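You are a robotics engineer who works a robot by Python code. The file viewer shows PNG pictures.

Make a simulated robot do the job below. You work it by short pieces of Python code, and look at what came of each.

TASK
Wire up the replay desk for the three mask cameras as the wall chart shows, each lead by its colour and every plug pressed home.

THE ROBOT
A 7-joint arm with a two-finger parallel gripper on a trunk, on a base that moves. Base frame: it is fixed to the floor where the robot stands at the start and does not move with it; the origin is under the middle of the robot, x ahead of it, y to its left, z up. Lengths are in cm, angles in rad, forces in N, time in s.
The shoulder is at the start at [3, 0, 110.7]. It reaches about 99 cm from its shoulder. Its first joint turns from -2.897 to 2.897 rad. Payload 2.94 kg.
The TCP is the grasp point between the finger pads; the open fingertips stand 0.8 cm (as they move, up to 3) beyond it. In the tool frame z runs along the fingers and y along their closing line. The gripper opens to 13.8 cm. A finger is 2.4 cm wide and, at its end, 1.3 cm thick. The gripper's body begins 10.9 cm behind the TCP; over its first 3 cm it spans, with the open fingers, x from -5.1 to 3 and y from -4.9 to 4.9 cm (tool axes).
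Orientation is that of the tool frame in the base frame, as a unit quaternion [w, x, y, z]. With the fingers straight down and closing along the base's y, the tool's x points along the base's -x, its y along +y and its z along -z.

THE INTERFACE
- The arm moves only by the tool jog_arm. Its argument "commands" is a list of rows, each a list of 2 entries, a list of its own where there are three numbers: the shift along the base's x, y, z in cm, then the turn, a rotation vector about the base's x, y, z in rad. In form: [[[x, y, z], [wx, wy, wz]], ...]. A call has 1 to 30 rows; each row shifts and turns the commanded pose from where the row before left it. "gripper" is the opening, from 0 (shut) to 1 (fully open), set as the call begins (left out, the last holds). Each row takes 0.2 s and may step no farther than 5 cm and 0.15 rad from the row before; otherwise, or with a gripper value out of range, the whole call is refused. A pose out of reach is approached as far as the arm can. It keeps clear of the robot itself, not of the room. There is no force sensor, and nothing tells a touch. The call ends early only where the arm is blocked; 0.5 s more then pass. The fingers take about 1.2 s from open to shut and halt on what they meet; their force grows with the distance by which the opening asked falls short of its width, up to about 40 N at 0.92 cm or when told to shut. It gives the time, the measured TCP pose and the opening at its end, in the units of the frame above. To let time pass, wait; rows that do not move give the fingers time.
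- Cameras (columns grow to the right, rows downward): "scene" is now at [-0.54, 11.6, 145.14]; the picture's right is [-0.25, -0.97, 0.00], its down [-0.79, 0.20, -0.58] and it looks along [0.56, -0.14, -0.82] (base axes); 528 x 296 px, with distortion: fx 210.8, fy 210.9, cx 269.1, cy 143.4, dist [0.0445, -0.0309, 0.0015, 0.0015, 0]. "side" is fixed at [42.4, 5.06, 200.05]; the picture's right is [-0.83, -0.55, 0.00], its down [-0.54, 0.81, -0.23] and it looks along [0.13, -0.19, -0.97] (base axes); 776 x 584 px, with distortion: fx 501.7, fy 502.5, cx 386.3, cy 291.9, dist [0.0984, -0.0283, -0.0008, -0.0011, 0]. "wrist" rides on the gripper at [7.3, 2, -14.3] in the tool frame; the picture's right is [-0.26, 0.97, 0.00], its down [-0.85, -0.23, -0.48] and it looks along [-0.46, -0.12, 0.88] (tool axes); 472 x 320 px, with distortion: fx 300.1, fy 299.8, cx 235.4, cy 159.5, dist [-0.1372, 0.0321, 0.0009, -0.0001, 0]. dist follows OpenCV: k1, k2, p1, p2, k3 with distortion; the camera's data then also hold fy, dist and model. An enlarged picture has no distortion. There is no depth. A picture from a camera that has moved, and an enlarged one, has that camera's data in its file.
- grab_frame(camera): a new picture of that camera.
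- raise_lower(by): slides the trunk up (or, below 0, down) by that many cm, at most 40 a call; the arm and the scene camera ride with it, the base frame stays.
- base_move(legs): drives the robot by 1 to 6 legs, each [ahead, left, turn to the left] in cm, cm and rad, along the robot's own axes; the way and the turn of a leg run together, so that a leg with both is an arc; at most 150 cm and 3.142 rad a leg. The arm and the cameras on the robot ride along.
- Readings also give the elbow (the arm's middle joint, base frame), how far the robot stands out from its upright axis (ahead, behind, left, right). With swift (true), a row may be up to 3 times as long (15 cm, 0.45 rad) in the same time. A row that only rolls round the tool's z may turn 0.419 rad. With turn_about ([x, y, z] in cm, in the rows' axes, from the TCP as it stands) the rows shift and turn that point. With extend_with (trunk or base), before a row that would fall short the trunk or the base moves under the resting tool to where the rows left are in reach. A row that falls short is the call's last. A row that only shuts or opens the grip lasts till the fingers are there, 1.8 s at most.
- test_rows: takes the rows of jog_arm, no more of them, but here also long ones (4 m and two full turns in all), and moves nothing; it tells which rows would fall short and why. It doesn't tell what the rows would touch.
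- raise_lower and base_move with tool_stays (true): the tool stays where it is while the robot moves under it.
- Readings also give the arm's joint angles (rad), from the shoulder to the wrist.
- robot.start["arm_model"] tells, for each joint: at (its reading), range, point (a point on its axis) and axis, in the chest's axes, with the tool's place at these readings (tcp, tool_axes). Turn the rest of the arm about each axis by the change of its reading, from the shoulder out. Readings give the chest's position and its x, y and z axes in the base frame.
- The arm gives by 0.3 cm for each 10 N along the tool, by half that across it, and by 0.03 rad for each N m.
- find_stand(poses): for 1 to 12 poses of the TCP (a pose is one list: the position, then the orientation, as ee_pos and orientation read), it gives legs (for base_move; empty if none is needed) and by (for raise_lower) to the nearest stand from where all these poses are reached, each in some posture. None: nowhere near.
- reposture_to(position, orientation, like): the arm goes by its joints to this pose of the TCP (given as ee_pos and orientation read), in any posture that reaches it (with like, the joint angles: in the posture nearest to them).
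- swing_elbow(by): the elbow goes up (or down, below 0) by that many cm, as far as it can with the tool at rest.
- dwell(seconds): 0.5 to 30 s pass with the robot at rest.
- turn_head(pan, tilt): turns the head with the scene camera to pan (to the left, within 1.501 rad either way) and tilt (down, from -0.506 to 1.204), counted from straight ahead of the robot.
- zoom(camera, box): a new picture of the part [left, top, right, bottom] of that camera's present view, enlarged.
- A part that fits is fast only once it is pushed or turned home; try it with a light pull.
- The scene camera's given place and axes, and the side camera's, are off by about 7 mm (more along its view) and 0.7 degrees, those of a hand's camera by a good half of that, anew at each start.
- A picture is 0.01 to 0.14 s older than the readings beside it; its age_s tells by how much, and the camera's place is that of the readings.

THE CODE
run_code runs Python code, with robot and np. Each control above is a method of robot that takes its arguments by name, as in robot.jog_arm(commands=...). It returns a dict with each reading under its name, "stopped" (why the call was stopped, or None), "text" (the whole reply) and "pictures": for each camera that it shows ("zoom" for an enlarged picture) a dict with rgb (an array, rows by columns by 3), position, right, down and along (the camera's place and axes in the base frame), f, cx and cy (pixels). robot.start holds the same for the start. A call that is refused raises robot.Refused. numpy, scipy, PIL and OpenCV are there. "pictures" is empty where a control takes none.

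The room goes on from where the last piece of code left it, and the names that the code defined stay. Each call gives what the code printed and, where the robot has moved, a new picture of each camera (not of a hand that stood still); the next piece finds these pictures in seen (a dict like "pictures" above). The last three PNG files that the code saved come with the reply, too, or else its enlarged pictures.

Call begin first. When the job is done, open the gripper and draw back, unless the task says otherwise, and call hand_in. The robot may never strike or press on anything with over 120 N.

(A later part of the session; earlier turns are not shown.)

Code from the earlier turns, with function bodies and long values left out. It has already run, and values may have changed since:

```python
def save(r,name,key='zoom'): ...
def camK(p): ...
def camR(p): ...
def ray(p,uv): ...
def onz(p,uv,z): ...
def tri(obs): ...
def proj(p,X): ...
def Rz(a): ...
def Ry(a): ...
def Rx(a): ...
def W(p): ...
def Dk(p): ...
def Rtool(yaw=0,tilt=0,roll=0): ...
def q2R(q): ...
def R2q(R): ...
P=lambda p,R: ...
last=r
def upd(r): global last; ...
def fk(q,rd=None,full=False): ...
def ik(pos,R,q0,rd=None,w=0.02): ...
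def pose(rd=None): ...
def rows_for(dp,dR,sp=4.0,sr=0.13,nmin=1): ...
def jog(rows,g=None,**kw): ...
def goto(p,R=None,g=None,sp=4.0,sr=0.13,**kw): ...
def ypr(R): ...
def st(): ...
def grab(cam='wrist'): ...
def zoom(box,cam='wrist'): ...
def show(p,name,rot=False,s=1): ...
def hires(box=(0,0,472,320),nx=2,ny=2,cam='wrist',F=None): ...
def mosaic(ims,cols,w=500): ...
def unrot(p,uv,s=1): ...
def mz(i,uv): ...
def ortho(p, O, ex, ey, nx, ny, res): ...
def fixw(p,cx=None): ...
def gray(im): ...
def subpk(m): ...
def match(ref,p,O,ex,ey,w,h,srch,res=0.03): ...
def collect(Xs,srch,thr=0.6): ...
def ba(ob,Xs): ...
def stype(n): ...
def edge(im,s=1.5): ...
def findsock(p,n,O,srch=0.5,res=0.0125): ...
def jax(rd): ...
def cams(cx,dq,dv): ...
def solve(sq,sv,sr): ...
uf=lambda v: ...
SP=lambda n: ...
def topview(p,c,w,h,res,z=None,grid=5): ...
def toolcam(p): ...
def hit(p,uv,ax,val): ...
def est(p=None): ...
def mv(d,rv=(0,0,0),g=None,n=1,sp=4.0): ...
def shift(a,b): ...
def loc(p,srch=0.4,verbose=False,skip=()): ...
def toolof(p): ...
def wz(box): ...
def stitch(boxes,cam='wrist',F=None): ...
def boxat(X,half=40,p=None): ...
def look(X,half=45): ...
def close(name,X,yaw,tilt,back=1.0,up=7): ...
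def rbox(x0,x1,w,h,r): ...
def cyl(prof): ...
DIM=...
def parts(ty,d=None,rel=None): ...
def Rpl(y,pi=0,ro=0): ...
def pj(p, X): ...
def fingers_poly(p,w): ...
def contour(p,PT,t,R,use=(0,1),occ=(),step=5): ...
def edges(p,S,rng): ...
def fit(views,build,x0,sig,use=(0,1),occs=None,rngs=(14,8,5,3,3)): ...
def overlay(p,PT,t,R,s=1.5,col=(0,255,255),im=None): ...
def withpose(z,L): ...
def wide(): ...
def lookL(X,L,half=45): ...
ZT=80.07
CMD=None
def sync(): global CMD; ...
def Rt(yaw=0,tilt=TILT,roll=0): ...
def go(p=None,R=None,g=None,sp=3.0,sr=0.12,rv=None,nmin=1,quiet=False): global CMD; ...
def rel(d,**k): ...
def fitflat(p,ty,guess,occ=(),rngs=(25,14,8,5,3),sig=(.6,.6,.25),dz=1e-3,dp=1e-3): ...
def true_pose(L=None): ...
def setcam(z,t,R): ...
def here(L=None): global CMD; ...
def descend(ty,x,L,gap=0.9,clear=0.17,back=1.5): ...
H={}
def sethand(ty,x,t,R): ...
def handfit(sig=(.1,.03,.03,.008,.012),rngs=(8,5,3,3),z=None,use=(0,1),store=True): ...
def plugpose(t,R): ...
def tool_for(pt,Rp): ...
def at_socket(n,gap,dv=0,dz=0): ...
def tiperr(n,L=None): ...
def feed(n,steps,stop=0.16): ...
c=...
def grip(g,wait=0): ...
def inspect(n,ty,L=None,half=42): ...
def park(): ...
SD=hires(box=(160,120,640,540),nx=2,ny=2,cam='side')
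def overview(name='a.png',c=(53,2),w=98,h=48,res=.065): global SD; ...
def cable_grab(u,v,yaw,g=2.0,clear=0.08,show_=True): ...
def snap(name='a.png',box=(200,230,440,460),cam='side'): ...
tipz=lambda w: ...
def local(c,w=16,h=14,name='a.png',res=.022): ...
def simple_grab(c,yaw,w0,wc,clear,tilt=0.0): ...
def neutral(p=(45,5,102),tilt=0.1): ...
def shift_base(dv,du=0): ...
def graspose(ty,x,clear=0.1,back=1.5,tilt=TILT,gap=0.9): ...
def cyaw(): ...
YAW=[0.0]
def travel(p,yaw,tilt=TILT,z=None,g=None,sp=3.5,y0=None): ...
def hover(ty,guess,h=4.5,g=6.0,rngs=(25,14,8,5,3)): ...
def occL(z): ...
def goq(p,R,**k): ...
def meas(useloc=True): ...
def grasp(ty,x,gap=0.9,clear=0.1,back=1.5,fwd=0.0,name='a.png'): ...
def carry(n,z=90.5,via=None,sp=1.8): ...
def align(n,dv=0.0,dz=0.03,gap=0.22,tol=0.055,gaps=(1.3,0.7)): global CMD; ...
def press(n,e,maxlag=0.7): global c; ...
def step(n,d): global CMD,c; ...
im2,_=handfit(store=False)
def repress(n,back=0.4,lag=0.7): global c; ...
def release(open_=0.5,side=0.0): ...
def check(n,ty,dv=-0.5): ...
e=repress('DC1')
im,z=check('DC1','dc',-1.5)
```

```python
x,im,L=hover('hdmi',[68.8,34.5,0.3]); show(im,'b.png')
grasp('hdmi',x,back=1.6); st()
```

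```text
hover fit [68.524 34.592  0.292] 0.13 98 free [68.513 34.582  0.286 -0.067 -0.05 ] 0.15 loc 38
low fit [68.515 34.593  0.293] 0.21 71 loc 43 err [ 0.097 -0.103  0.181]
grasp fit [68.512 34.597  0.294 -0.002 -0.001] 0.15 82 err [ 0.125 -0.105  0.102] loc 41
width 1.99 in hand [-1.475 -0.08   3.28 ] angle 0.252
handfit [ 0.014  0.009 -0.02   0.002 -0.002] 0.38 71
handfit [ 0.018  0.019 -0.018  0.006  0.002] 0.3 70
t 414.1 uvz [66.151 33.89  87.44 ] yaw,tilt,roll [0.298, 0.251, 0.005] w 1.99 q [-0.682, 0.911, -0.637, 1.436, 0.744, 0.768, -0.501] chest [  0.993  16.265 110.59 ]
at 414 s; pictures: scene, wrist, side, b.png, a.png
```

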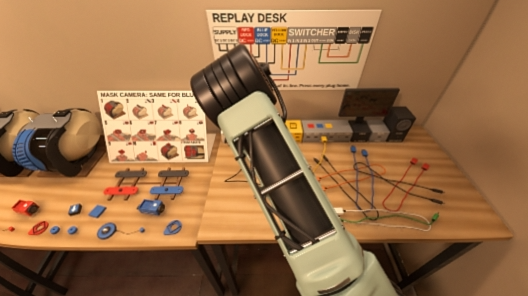

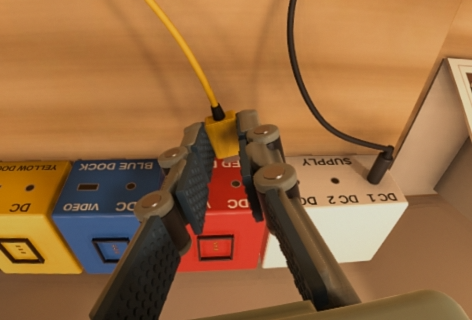

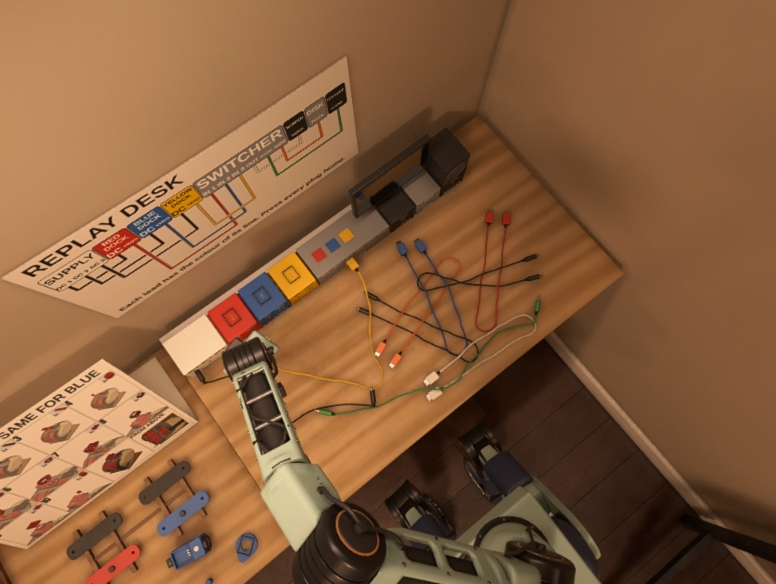

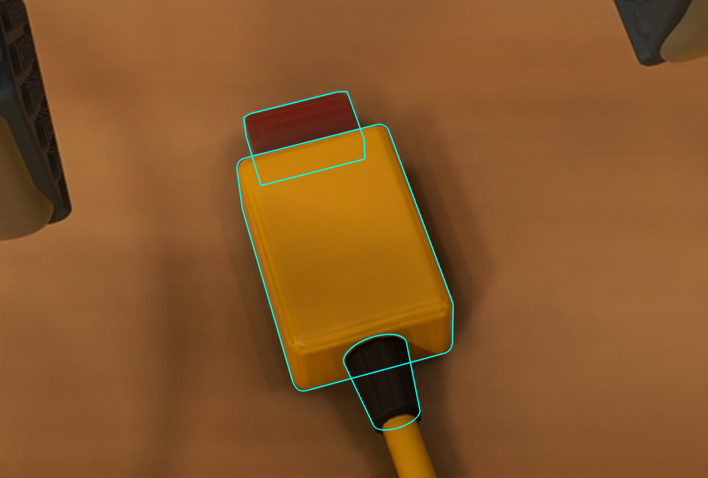

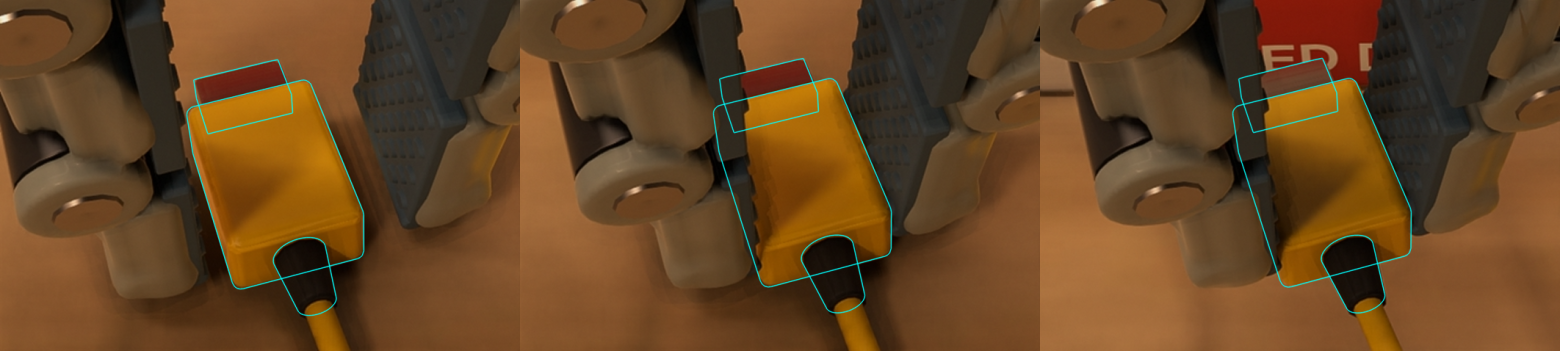

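```python
def press(n,e,maxlag=0.8):
    global c
    T=DIM[H['ty']]['T']; c=e[0]; prev=e[0]; d=min(0.6,0.2-e[0]); ok=False
    while True:
        e=step(n,[d,0,0]); lag=c-e[0]
        if last['stopped']: break
        if e[0]<0.12 and lag>0.27: print('BLOCKED at the mouth'); break
        if e[0]>T-0.13 and e[0]-prev<0.035 and lag>0.55: print('home'); ok=True; break
        if lag>maxlag: print('lag limit'); ok=e[0]>T-.13; break
        prev=e[0]; d=0.2 if (e[0]<0.15 or e[0]>T-.2) else 0.3
    e=step(n,[-(c-e[0]),0,0]); return ok
def plugin(n,dv=0.01,dz=0.05,side=0.0,open_=0.5,do_carry=True,**k):
    ty=H['ty']
    if do_carry and not carry(n,**k): print('carry failed'); return False
    im,_=handfit(); e=align(n,dv,dz)
    if e is None: show(im,'a.png'); return False
    ok=press(n,e); im2,_=handfit(store=False)
    if not ok: show(mosaic([im,im2],2,600),'a.png'); return False
    release(open_,side); im3,z=check(n,ty); show(mosaic([im,im2,z['rgb'][::-1,::-1]],3,500),'a.png'); return True
print(plugin('YV'))
```

```text
handfit [ 0.007  0.027 -0.021  0.009  0.003] 0.24 71
 tip [-2.434 -0.124  0.011] ang [0.002 0.005 0.003] n 42
 tip [-1.389  0.073  0.083] ang [ 0.001 -0.001  0.003] n 38
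 tip [-0.789 -0.035  0.08 ] ang [ 0.002 -0.001  0.004] n 39
 tip [-0.186  0.099 -0.058] ang [ 0.002 -0.001  0.003] n 40
 tip [-0.18   0.098  0.039] ang [ 0.002 -0.001  0.003] n 41
 tip [-0.179 -0.005  0.033] ang [ 0.002 -0.001  0.003] n 39
 cmd 0.20 tip [0.053 0.019 0.04 ] lag 0.15 ang [0.002 0.002 0.003] 
 cmd 0.40 tip [0.173 0.013 0.043] lag 0.23 ang [0.002 0.004 0.003] 
 cmd 0.70 tip [0.347 0.037 0.04 ] lag 0.35 ang [0.001 0.007 0.003] 
 cmd 1.00 tip [0.424 0.036 0.039] lag 0.58 ang [0.002 0.011 0.004] 
 cmd 1.30 tip [0.849 0.031 0.037] lag 0.45 ang [0.002 0.011 0.005] 
 cmd 1.50 tip [0.853 0.031 0.035] lag 0.65 ang [0.002 0.012 0.005] 
home
 cmd 0.85 tip [0.855 0.032 0.044] lag -0.00 ang [ 0.    -0.002  0.003] 
handfit [ 0.003  0.012 -0.018  0.004  0.   ] 0.33 71
YV body front vs face [-0.002  0.006  0.    -0.    -0.003] 0.36 113
True
at 433 s; pictures: scene, wrist, side, a.png
```

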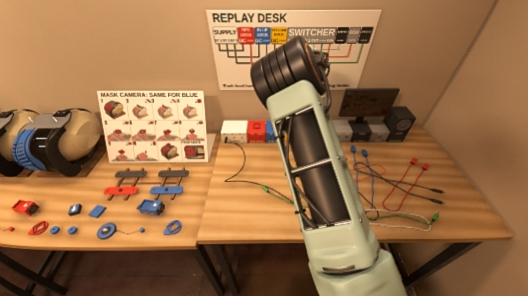

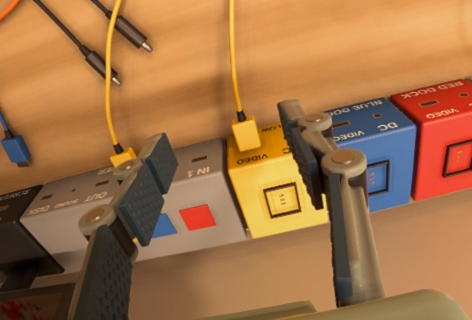

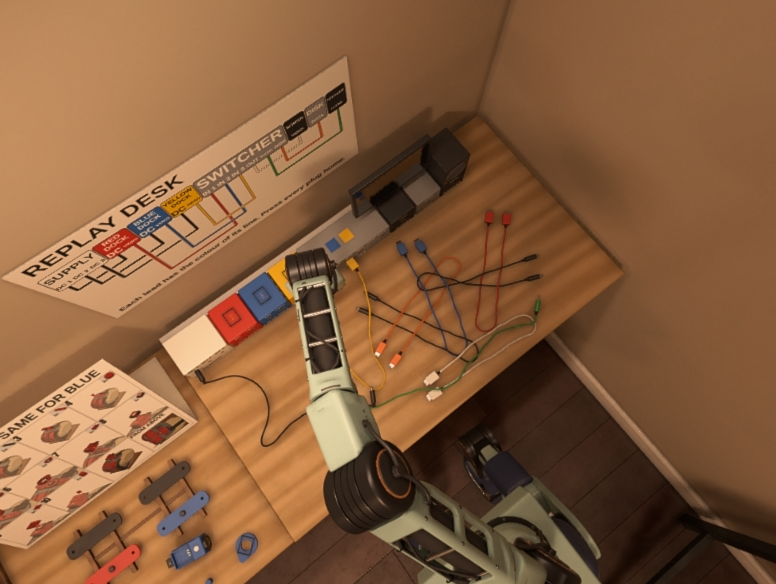

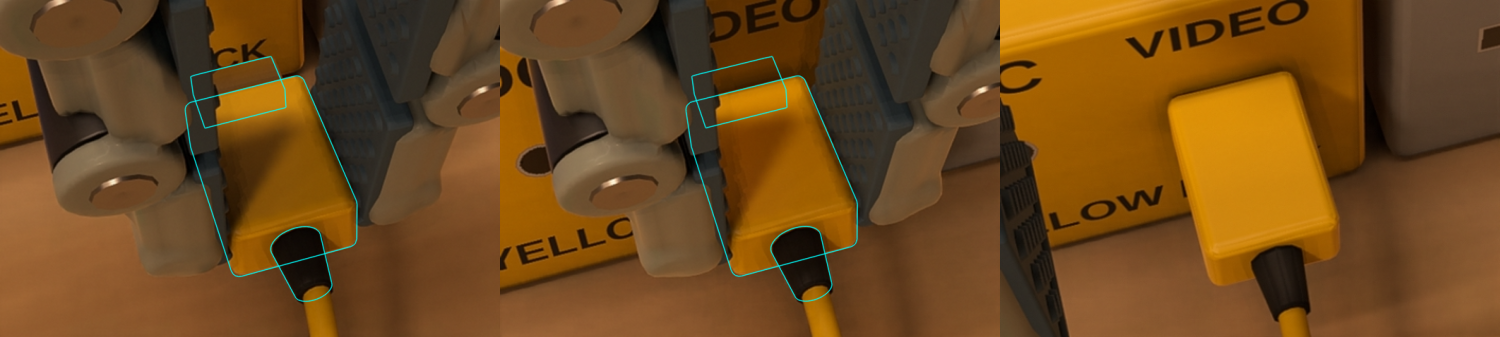

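```python
def neutral(p=None,tilt=0.2):
    v0=Dk(last['chest position'])[1]
    p=[50,v0-2,104] if p is None else p
    if CMD[0][2]<92: rel([-1,0,94-CMD[0][2]])
    travel(p,0.0,tilt,sp=4.5)
    q=last['joint angles']
    if abs(q[2])>0.25 or abs(q[4])>0.4:
        q,e=ik(W(p),Rtool(0,tilt),np.array([0,0.3,0,1.9,0,0.6,0]))
        upd(robot.reposture_to(position=list(map(float,W(p))),orientation=R2q(Rtool(0,tilt)),like=list(map(float,q)))); sync()
def park():
    neutral(); v0=Dk(last['chest position'])[1]; go([28,v0-22,106],Rt(0,0),sp=4.5,sr=.14)
neutral()
x,im,L=hover('dc',[44.9,18.1,-0.46]); show(im,'a.png'); st()
```

```text
hover fit [44.77  18.137 -0.506] 0.26 86 free [44.775 18.145 -0.5    0.096  0.07 ] 0.23 loc 0
t 440.0 uvz [42.995 19.232 87.89 ] yaw,tilt,roll [-0.456, 0.251, -0.003] w 5.96 q [-0.281, 0.323, -0.093, 2.347, -0.428, 0.298, 1.04] chest [  1.105  16.091 110.65 ]
at 440 s; pictures: scene, wrist, side, a.png
```

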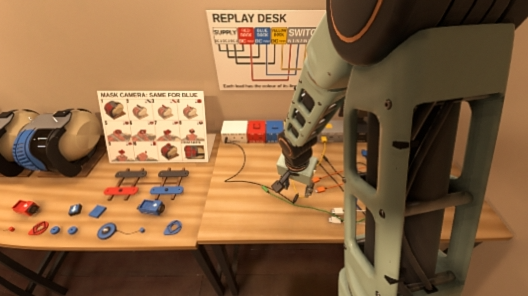

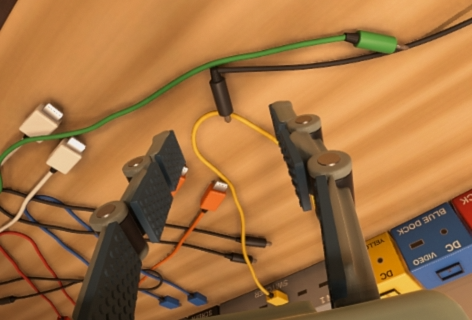

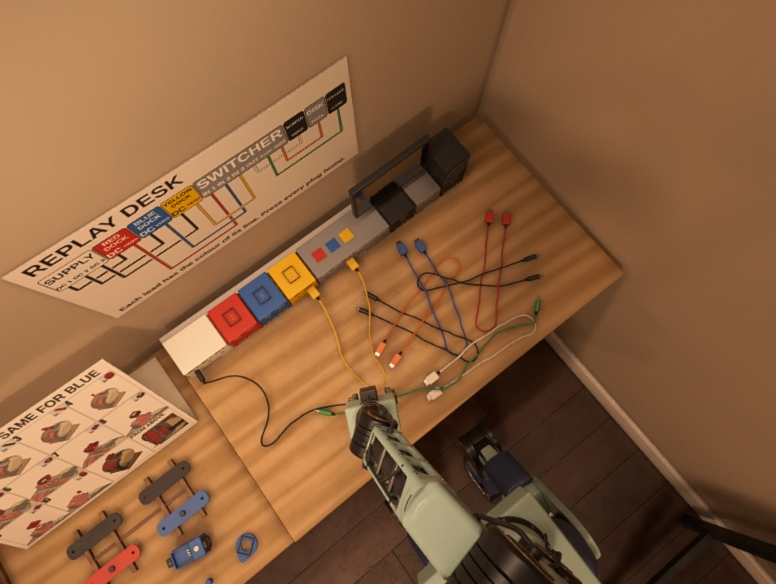

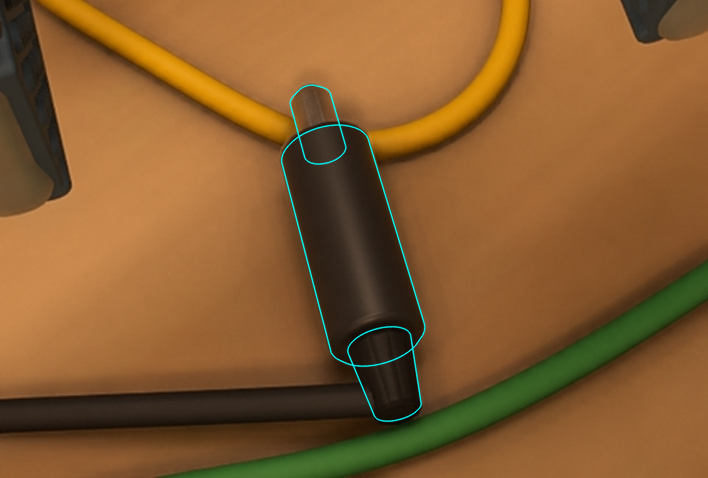

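```python
grasp('dc',x,back=1.55,name='b.png')
def setdown(spot,z=90,open_=1.2,drop=0.12,via=None,sp=1.8):
    ty=H['ty']; p,R=tool_for(np.array([spot[0],spot[1],ZT+DIM[ty]['H']/2+drop]),Rpl(spot[2]))
    if CMD[0][2]<z: rel([0,0,z-CMD[0][2]],sp=1.5)
    for q,y in (via or []): travel(q,y,sp=sp)
    travel([p[0],p[1],z],spot[2],sp=sp); go(p+[0,0,1.5],R,sp=1.5); meas(); goq(p,R,sp=.8); t,Rr,n=meas(); print('set',t-p)
    grip(DIM[ty]['W']+open_,.8); rel([0,0,4.5],g=None,sp=1.5)
def rehover(ty,guess,g=6.0,rngs=(25,14,8,5,3)):
    p,R=graspose(ty,guess); go(p+[0,0,4.5],R,g=g); upd(robot.dwell(seconds=.6)); t,Rr,n=meas()
    c=np.array([guess[0],guess[1],ZT+.6])-1.4*np.array([np.cos(guess[2]),np.sin(guess[2]),0])
    z=setcam(zoom(boxat(c,58,setcam(grab(),t,Rr))),t,Rr); oc=[o for s,o in fingers_poly(z,last['width'])]
    x,e,k,im=fitflat(z,ty,guess,oc,rngs=rngs); xf,ef,_,_=fitflat(z,ty,x,oc,rngs=(5,3,3),dz=.3,dp=.2)
    print('hover fit',x[:3],round(e,2),k,'free',xf,round(ef,2),'loc',n); return x,im
setdown([65,28,0.0]); x,im=rehover('dc',[65,28,0.0]); show(im,'a.png')
```

```text
low fit [44.931 18.065 -0.508] 0.15 58 loc 0 err [ 0.18  -0.191 -0.055]
grasp fit [45.13  18.156 -0.434  0.009  0.001] 0.26 65 err [-0.078 -0.099  0.018] loc 0
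width 1.19 in hand [-1.694 -0.08   3.143] angle 0.247
handfit [-0.075 -0.022  0.001  0.002  0.004] 0.28 50
handfit [-0.05  -0.03   0.004  0.     0.005] 0.22 50
set [ 0.031 -0.047  0.116]
hover fit [64.881 27.971 -0.011] 0.47 87 free [65.108 27.944  0.001 -0.218  0.122] 0.21 loc 43
at 457 s; pictures: scene, wrist, side, b.png, a.png
```

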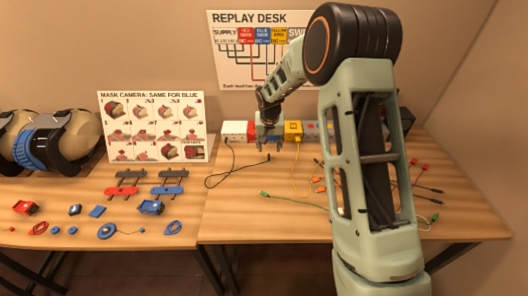

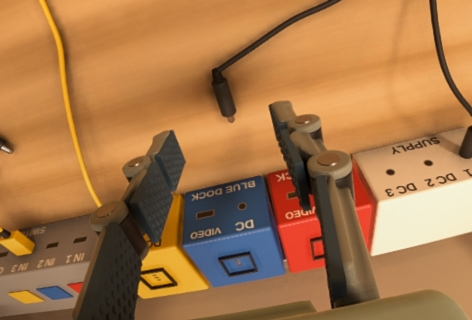

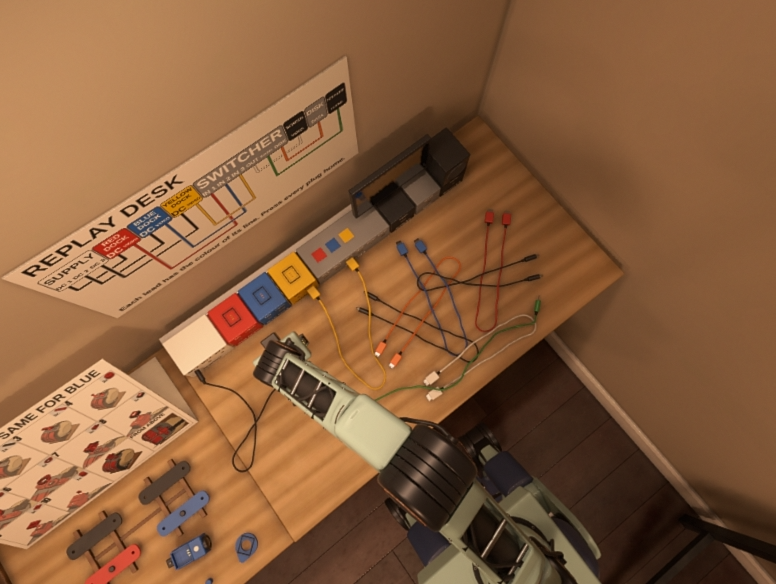

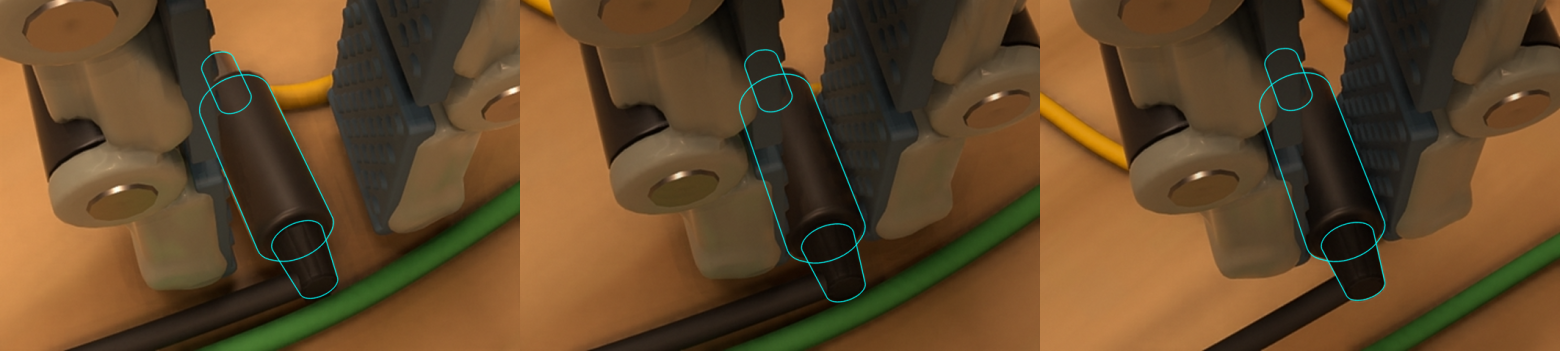

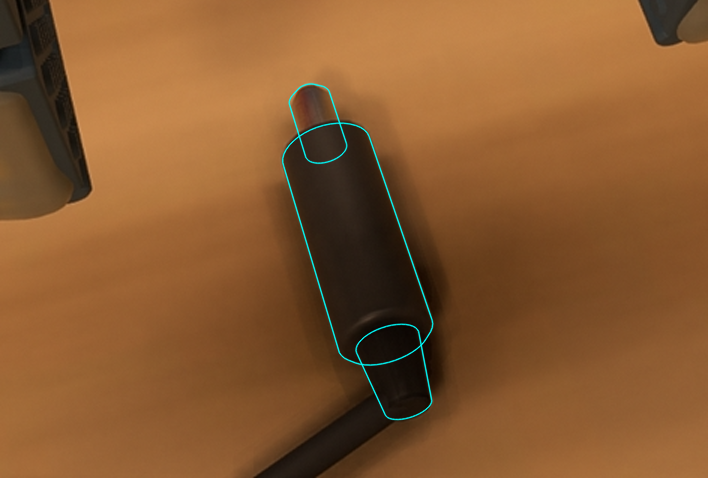

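```python
def stereo(ty,x,dyaw=1.0,tilt=0.35):
    c=np.array([x[0],x[1],ZT+.6])-1.4*np.array([np.cos(x[2]),np.sin(x[2]),0]); V=[]
    for k in range(2):
        if k:
            R=Rt(x[2]+dyaw,tilt); p=c-R@np.array([-2.0,-0.3,10.5]); rel([0,0,3]); travel(p,x[2]+dyaw,tilt,g=8)
        t,Rr,n=meas(); V.append(setcam(zoom(boxat(c,52,setcam(grab(),t,Rr))),t,Rr)); print('loc',n)
    b=lambda y,i:(parts(ty),np.array([y[0],y[1],ZT+DIM[ty]['H']/2+y[3]])+(y[6:9] if i else 0),Rpl(y[2],y[4],y[5]))
    y,e,k=fit(V,b,list(x[:3])+[0]*6,[.3,.3,.1,.3,.2,.2 if ty in('hdmi','usb') else 1e-3]+[.02 if n>6 else .08]*3,rngs=(14,8,5,3,3))
    print('stereo',y,round(e,2),k); show(mosaic([overlay(p,*b(y,i))[::-1,::-1] for i,p in enumerate(V)],2,600),'a.png'); return y
y=stereo('dc',x,-1.0)
```

```text
loc 43
loc 28
stereo [64.906 27.973 -0.007 -0.005  0.018 -0.     0.009  0.003  0.003] 0.29 185
at 461 s; pictures: scene, wrist, side, a.png
```

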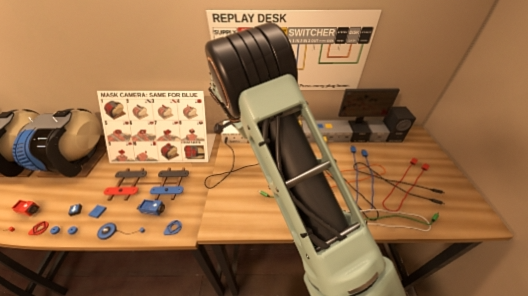

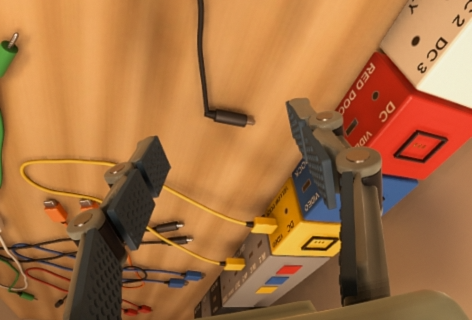

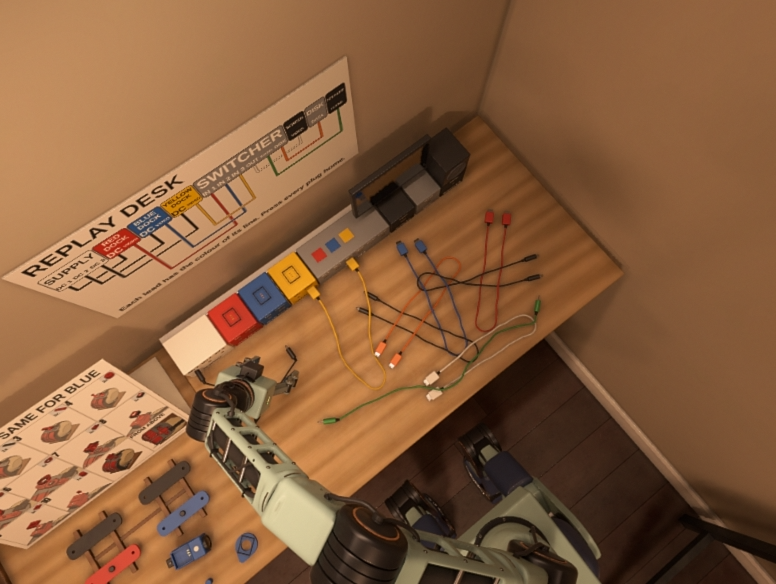

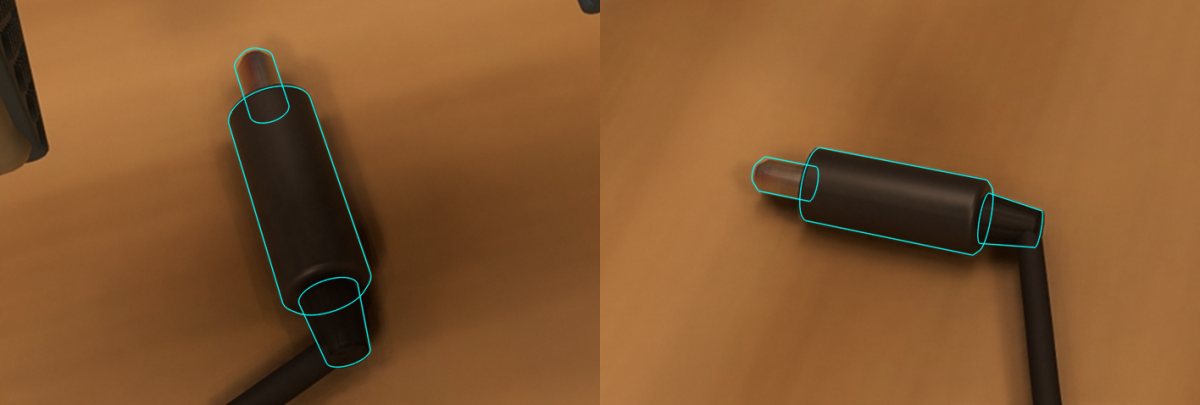

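```python
p,R=graspose('dc',y); travel(p+[0,0,6],y[2],g=3); meas()
grasp('dc',y[:3],back=1.6,name='b.png'); DIM['dc']['T']=0.93
print(plugin('RDC',z=88))
```

```text
low fit [64.859 27.985 -0.017] 0.39 71 loc 37 err [-0.142  0.069 -0.24 ]
grasp fit [64.858 27.984 -0.016  0.003  0.002] 0.4 68 err [ 0.089 -0.13   0.062] loc 36
width 1.24 in hand [-1.492 -0.08   3.147] angle 0.248
handfit [-0.001 -0.013 -0.    -0.     0.004] 0.37 53
handfit [-0.002 -0.028  0.005 -0.005  0.006] 0.38 53
handfit [ 0.004 -0.028  0.004 -0.004  0.007] 0.45 53
 tip [-2.304  0.046 -0.184] ang [ 0.005 -0.006 -0.002] n 47
 tip [-1.309  0.146  0.156] ang [ 0.005 -0.006 -0.002] n 47
 tip [-0.709  0.041  0.063] ang [ 0.005 -0.007 -0.002] n 47
 tip [-0.247 -0.01   0.108] ang [ 0.005  0.001 -0.002] n 47
 tip [-0.244 -0.109  0.109] ang [ 0.005  0.001 -0.002] n 46
 tip [-0.345  0.04  -0.048] ang [ 0.005  0.001 -0.002] n 47
 tip [-0.34   0.036  0.09 ] ang [ 0.005  0.001 -0.002] n 47
 cmd 0.20 tip [0.103 0.013 0.175] lag 0.10 ang [ 0.004  0.006 -0.002] 
 cmd 0.40 tip [0.179 0.011 0.178] lag 0.22 ang [ 0.003  0.009 -0.002] 
 cmd 0.70 tip [0.376 0.011 0.174] lag 0.32 ang [ 0.002  0.014 -0.004] 
 cmd 1.00 tip [0.734 0.008 0.16 ] lag 0.27 ang [ 0.001  0.015 -0.005] 
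 cmd 1.20 tip [0.829 0.006 0.154] lag 0.37 ang [ 0.002  0.017 -0.003] 
 cmd 1.40 tip [0.83  0.006 0.153] lag 0.57 ang [ 0.002  0.018 -0.003] 
home
 cmd 0.83 tip [0.83  0.006 0.157] lag -0.00 ang [ 0.005  0.006 -0.002] 
handfit [ 0.017 -0.025  0.005 -0.008  0.007] 0.38 53
RDC body front vs face [ 0.02   0.013  0.001 -0.001  0.004] 0.23 102
True
at 487 s; pictures: scene, wrist, side, b.png, a.png
```

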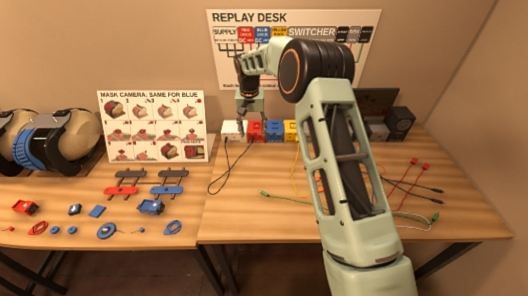

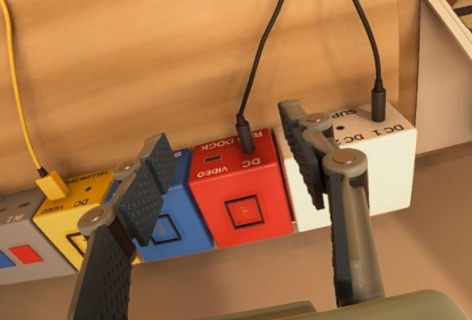

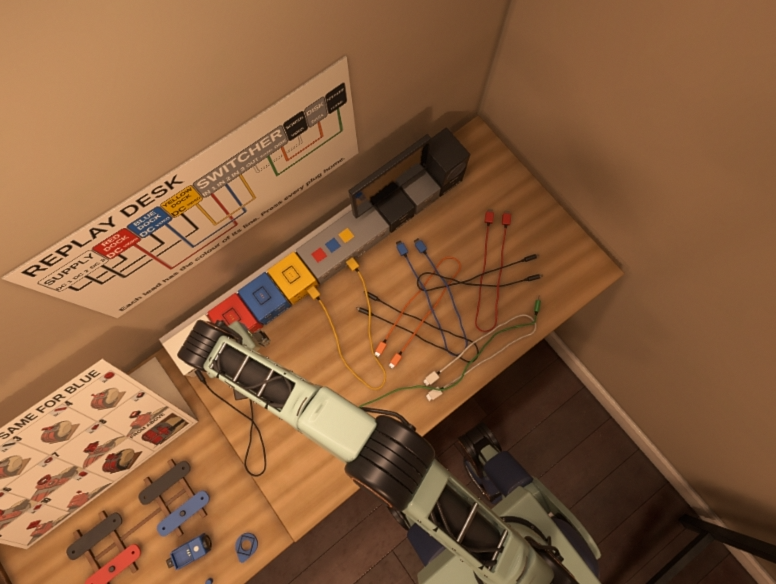

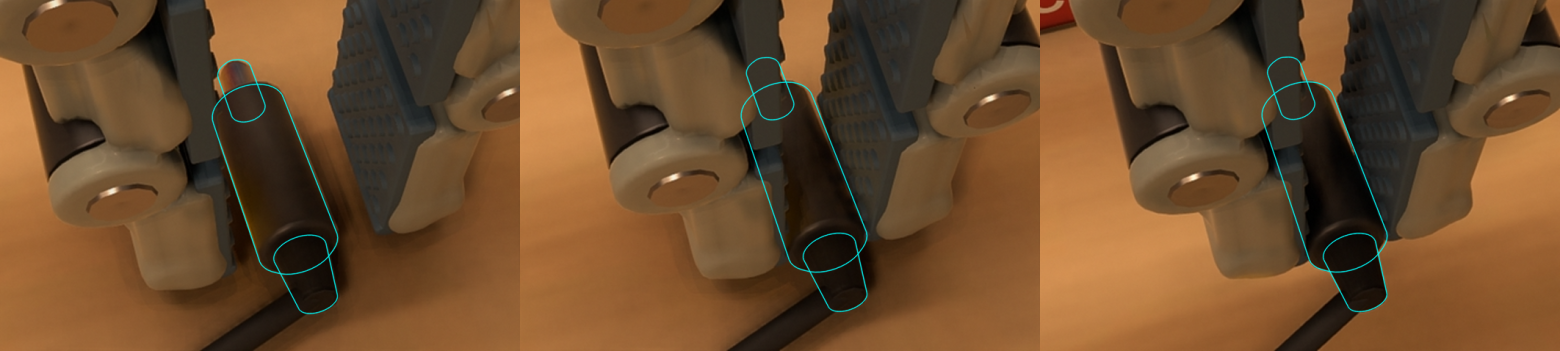

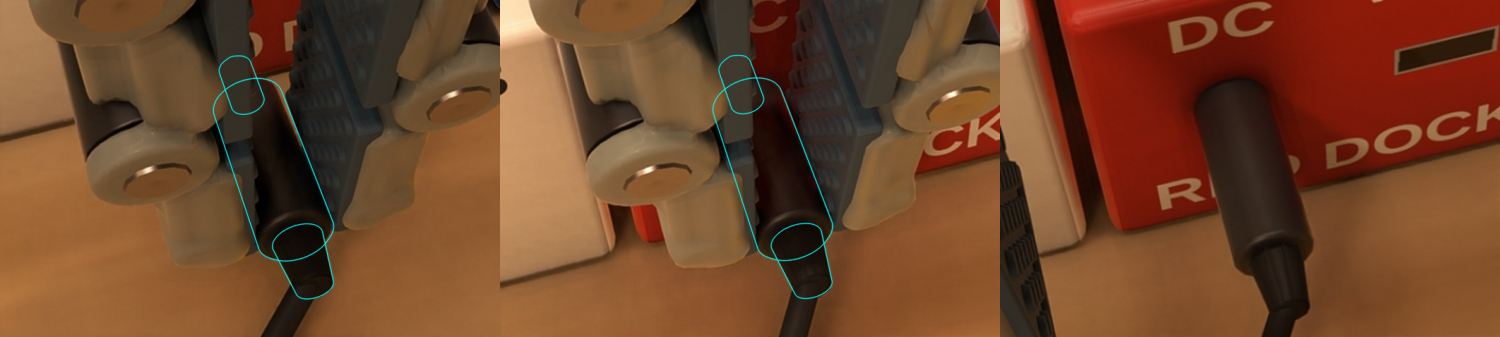

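```python
park(); overview(); show(topview(SD,(53,-12),52,44,.05,z=ZT+.6),'b.png')
```

```text
at 493 s; pictures: scene, wrist, side, a.png, b.png
```

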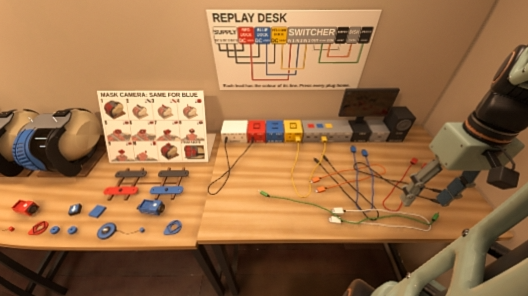

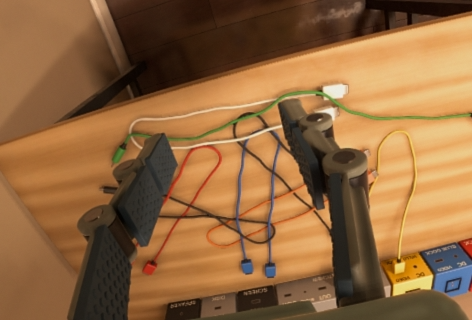

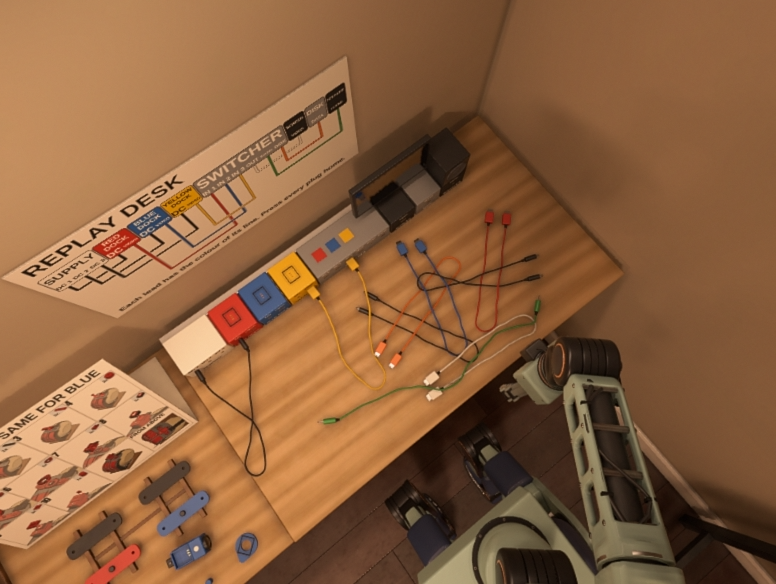

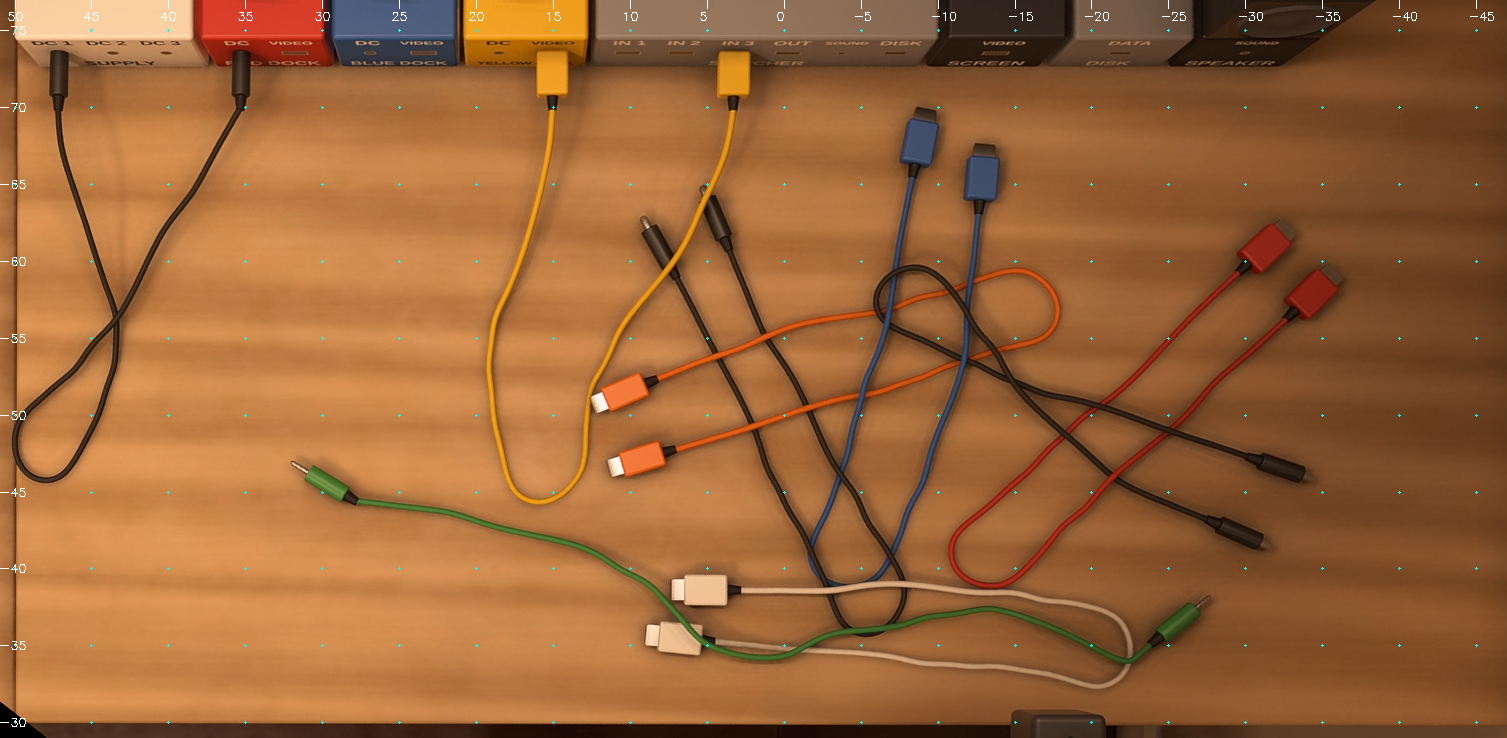

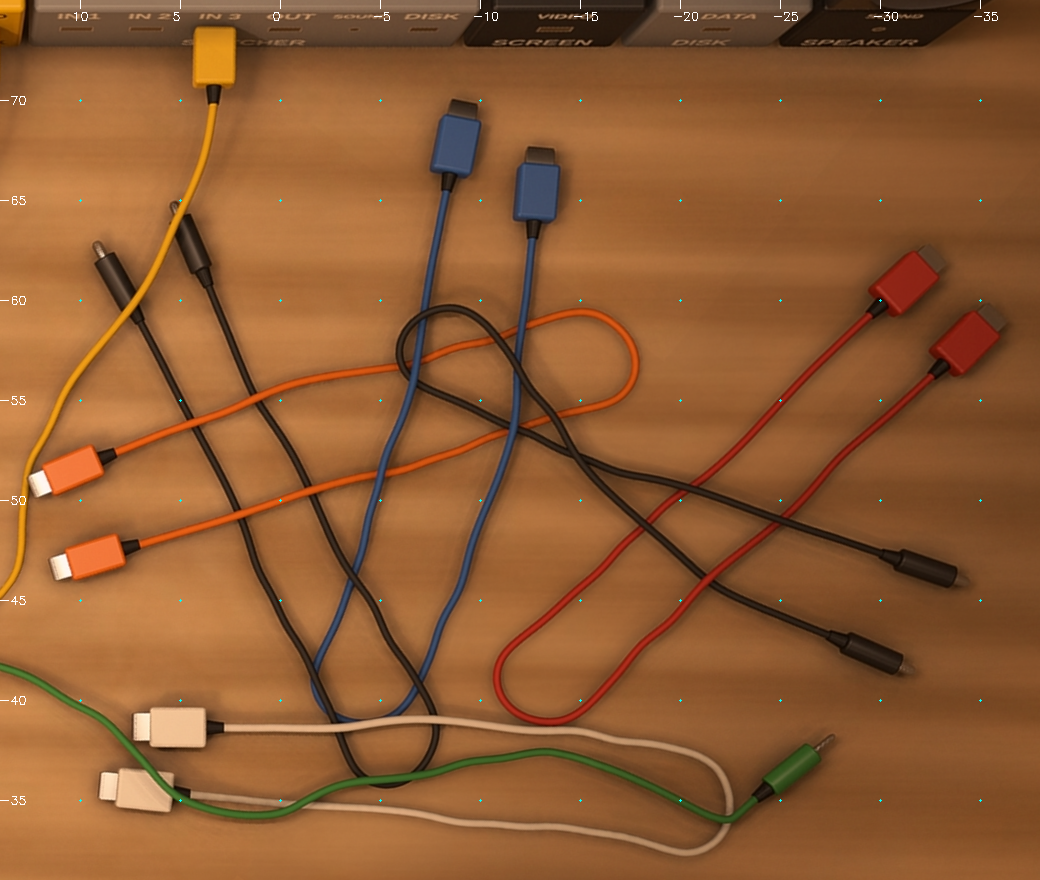

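```python
x,im,L=hover('dc',[62.0,8.7,0.5]); show(im,'a.png'); st()
```

```text
hover fit [62.064  8.843  0.51 ] 0.26 88 free [62.199  8.901  0.523 -0.156  0.08 ] 0.3 loc 34
t 497.1 uvz [60.098  7.829 87.66 ] yaw,tilt,roll [0.494, 0.252, 0.001] w 6.02 q [0.38, 0.67, 0.22, 1.723, 0.059, 0.571, -0.77] chest [  1.047  16.293 110.63 ]
at 497 s; pictures: scene, wrist, side, a.png
```

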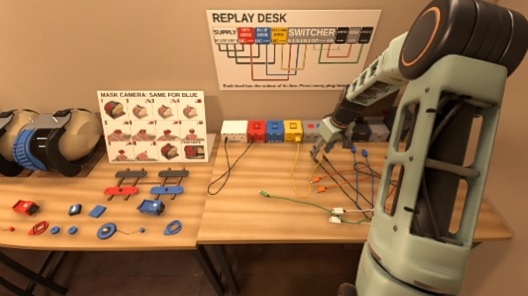

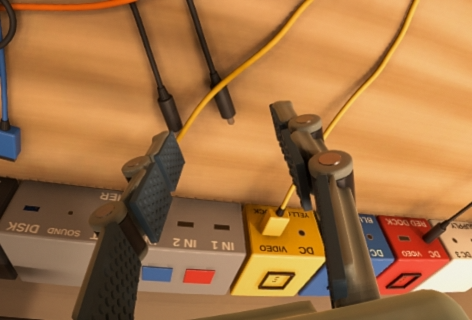

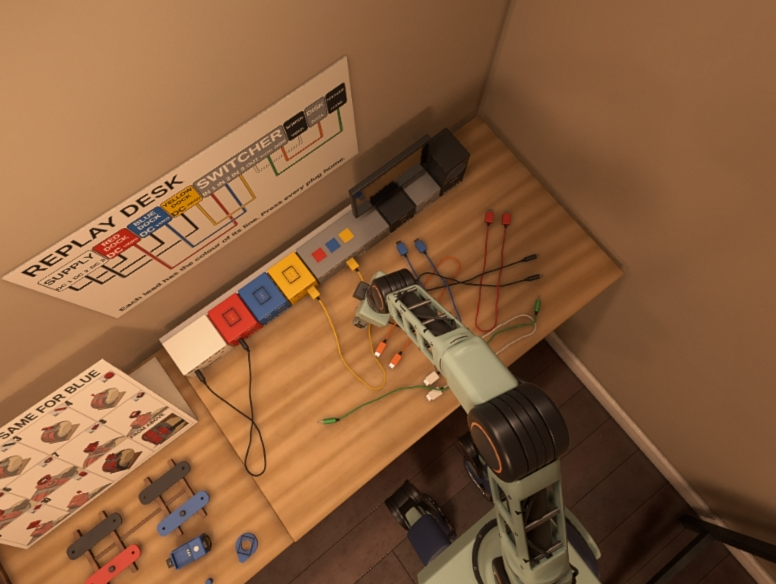

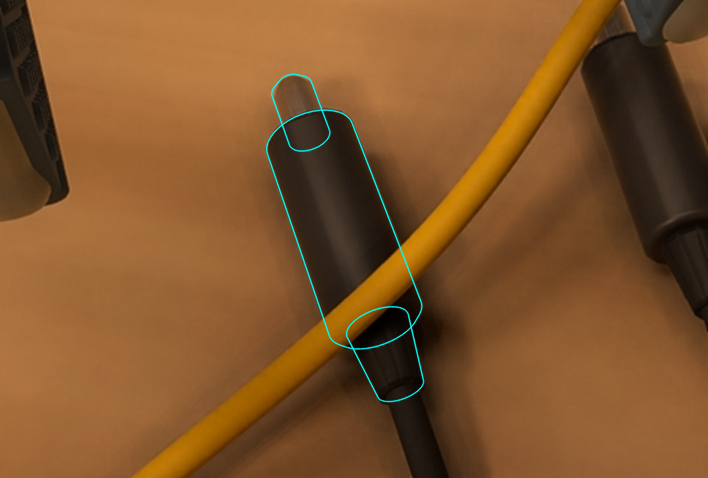

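```python
grasp('dc',x,back=1.5,fwd=1.6,name='b.png')
ok=carry('DC3',z=87.5,via=[([63,16,87.5],0.4)]); im,_=handfit(); show(im,'a.png')
```

```text
low fit [62.071  8.813  0.514] 0.3 51 loc 39 err [-0.135 -0.1    0.056]
grasp fit [62.052  8.824  0.506  0.003  0.002] 0.67 68 err [ 0.042 -0.097  0.099] loc 27
width 1.19 in hand [-1.468 -0.08   3.184] angle 0.250
handfit [-0.006 -0.035  0.009 -0.007  0.001] 0.27 53
handfit [ 0.004 -0.016  0.004 -0.004  0.001] 0.18 52
handfit [ 0.001 -0.025  0.007 -0.006  0.005] 0.31 52
at 512 s; pictures: scene, wrist, side, b.png, a.png
```

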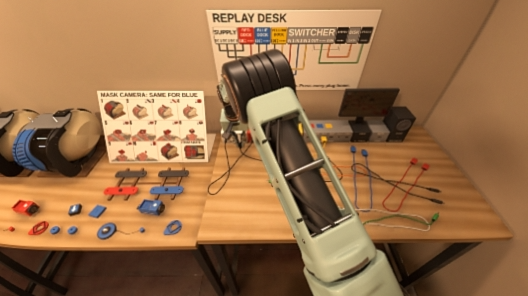

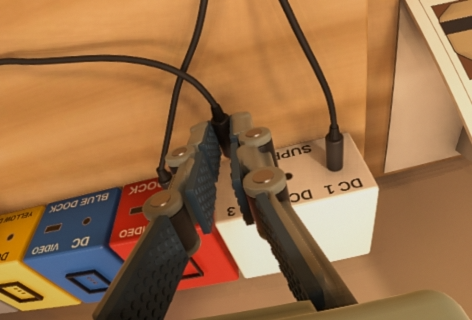

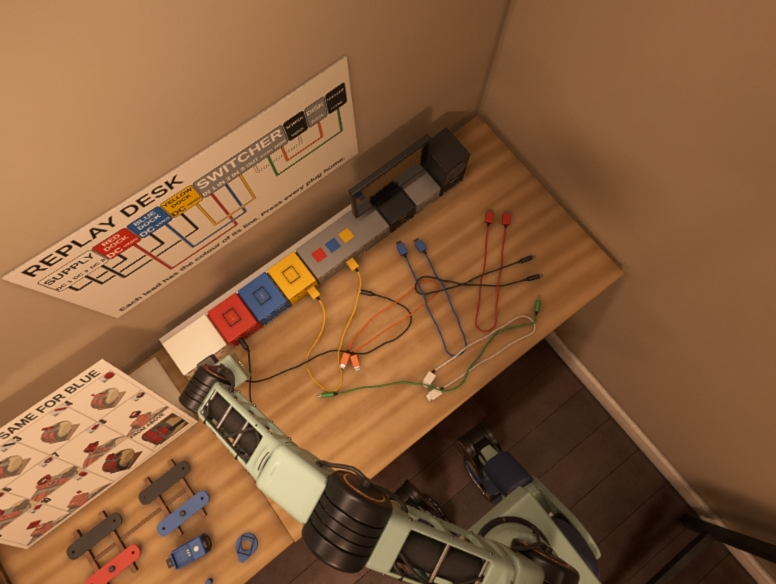

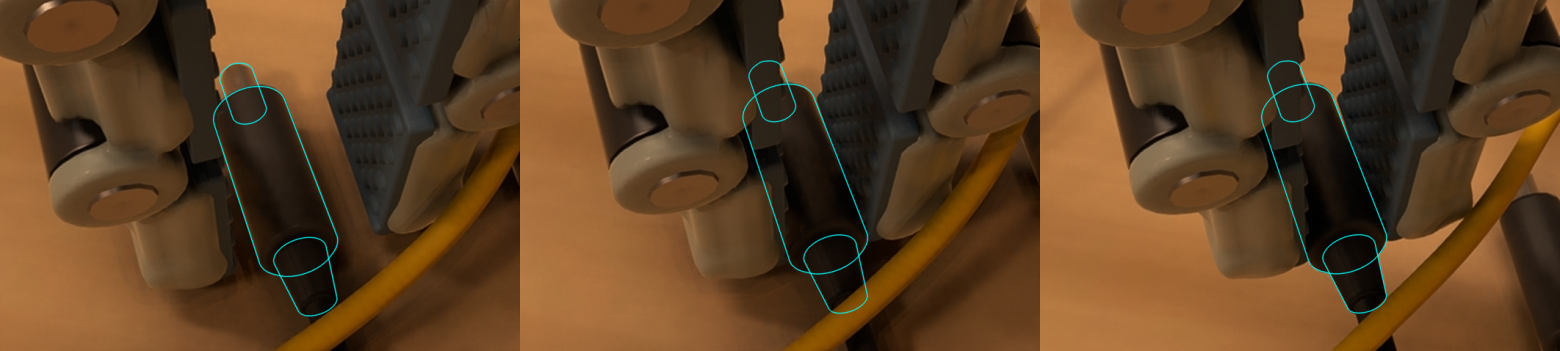

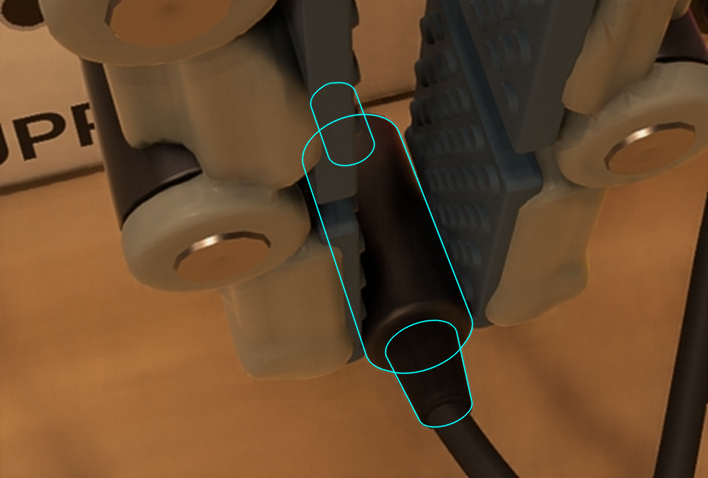

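```python
ok=plugin('DC3',dz=0.08,do_carry=False); print(ok)
if ok: park(); overview('b.png')
```

```text
handfit [ 0.001 -0.024  0.007 -0.005  0.005] 0.28 52
 tip [-2.563  0.155 -0.083] ang [-0.002 -0.007 -0.001] n 39
 tip [-1.338 -0.009  0.118] ang [-0.002  0.001 -0.   ] n 40
 tip [-0.617  0.045  0.106] ang [-0.002  0.001 -0.   ] n 38
 tip [-0.205  0.033  0.033] ang [-0.002  0.002 -0.   ] n 39
 cmd 0.20 tip [0.086 0.019 0.048] lag 0.11 ang [-0.003  0.004 -0.   ] 
 cmd 0.40 tip [0.173 0.016 0.049] lag 0.23 ang [-0.002  0.006  0.001] 
 cmd 0.70 tip [0.315 0.018 0.048] lag 0.38 ang [-0.003  0.011 -0.   ] 
 cmd 1.00 tip [0.436 0.018 0.048] lag 0.56 ang [-0.002  0.016  0.001] 
 cmd 1.30 tip [0.867 0.017 0.022] lag 0.43 ang [-0.002  0.014  0.   ] 
 cmd 1.50 tip [ 0.872  0.019 -0.018] lag 0.63 ang [-0.003  0.019  0.   ] 
home
 cmd 0.87 tip [0.87  0.017 0.009] lag 0.00 ang [-0.     0.004  0.001] 
handfit [ 0.005 -0.027  0.008 -0.009  0.007] 0.39 52
DC3 body front vs face [-0.009  0.005  0.001  0.003  0.006] 0.35 102
True
at 528 s; pictures: scene, wrist, side, a.png, b.png
```

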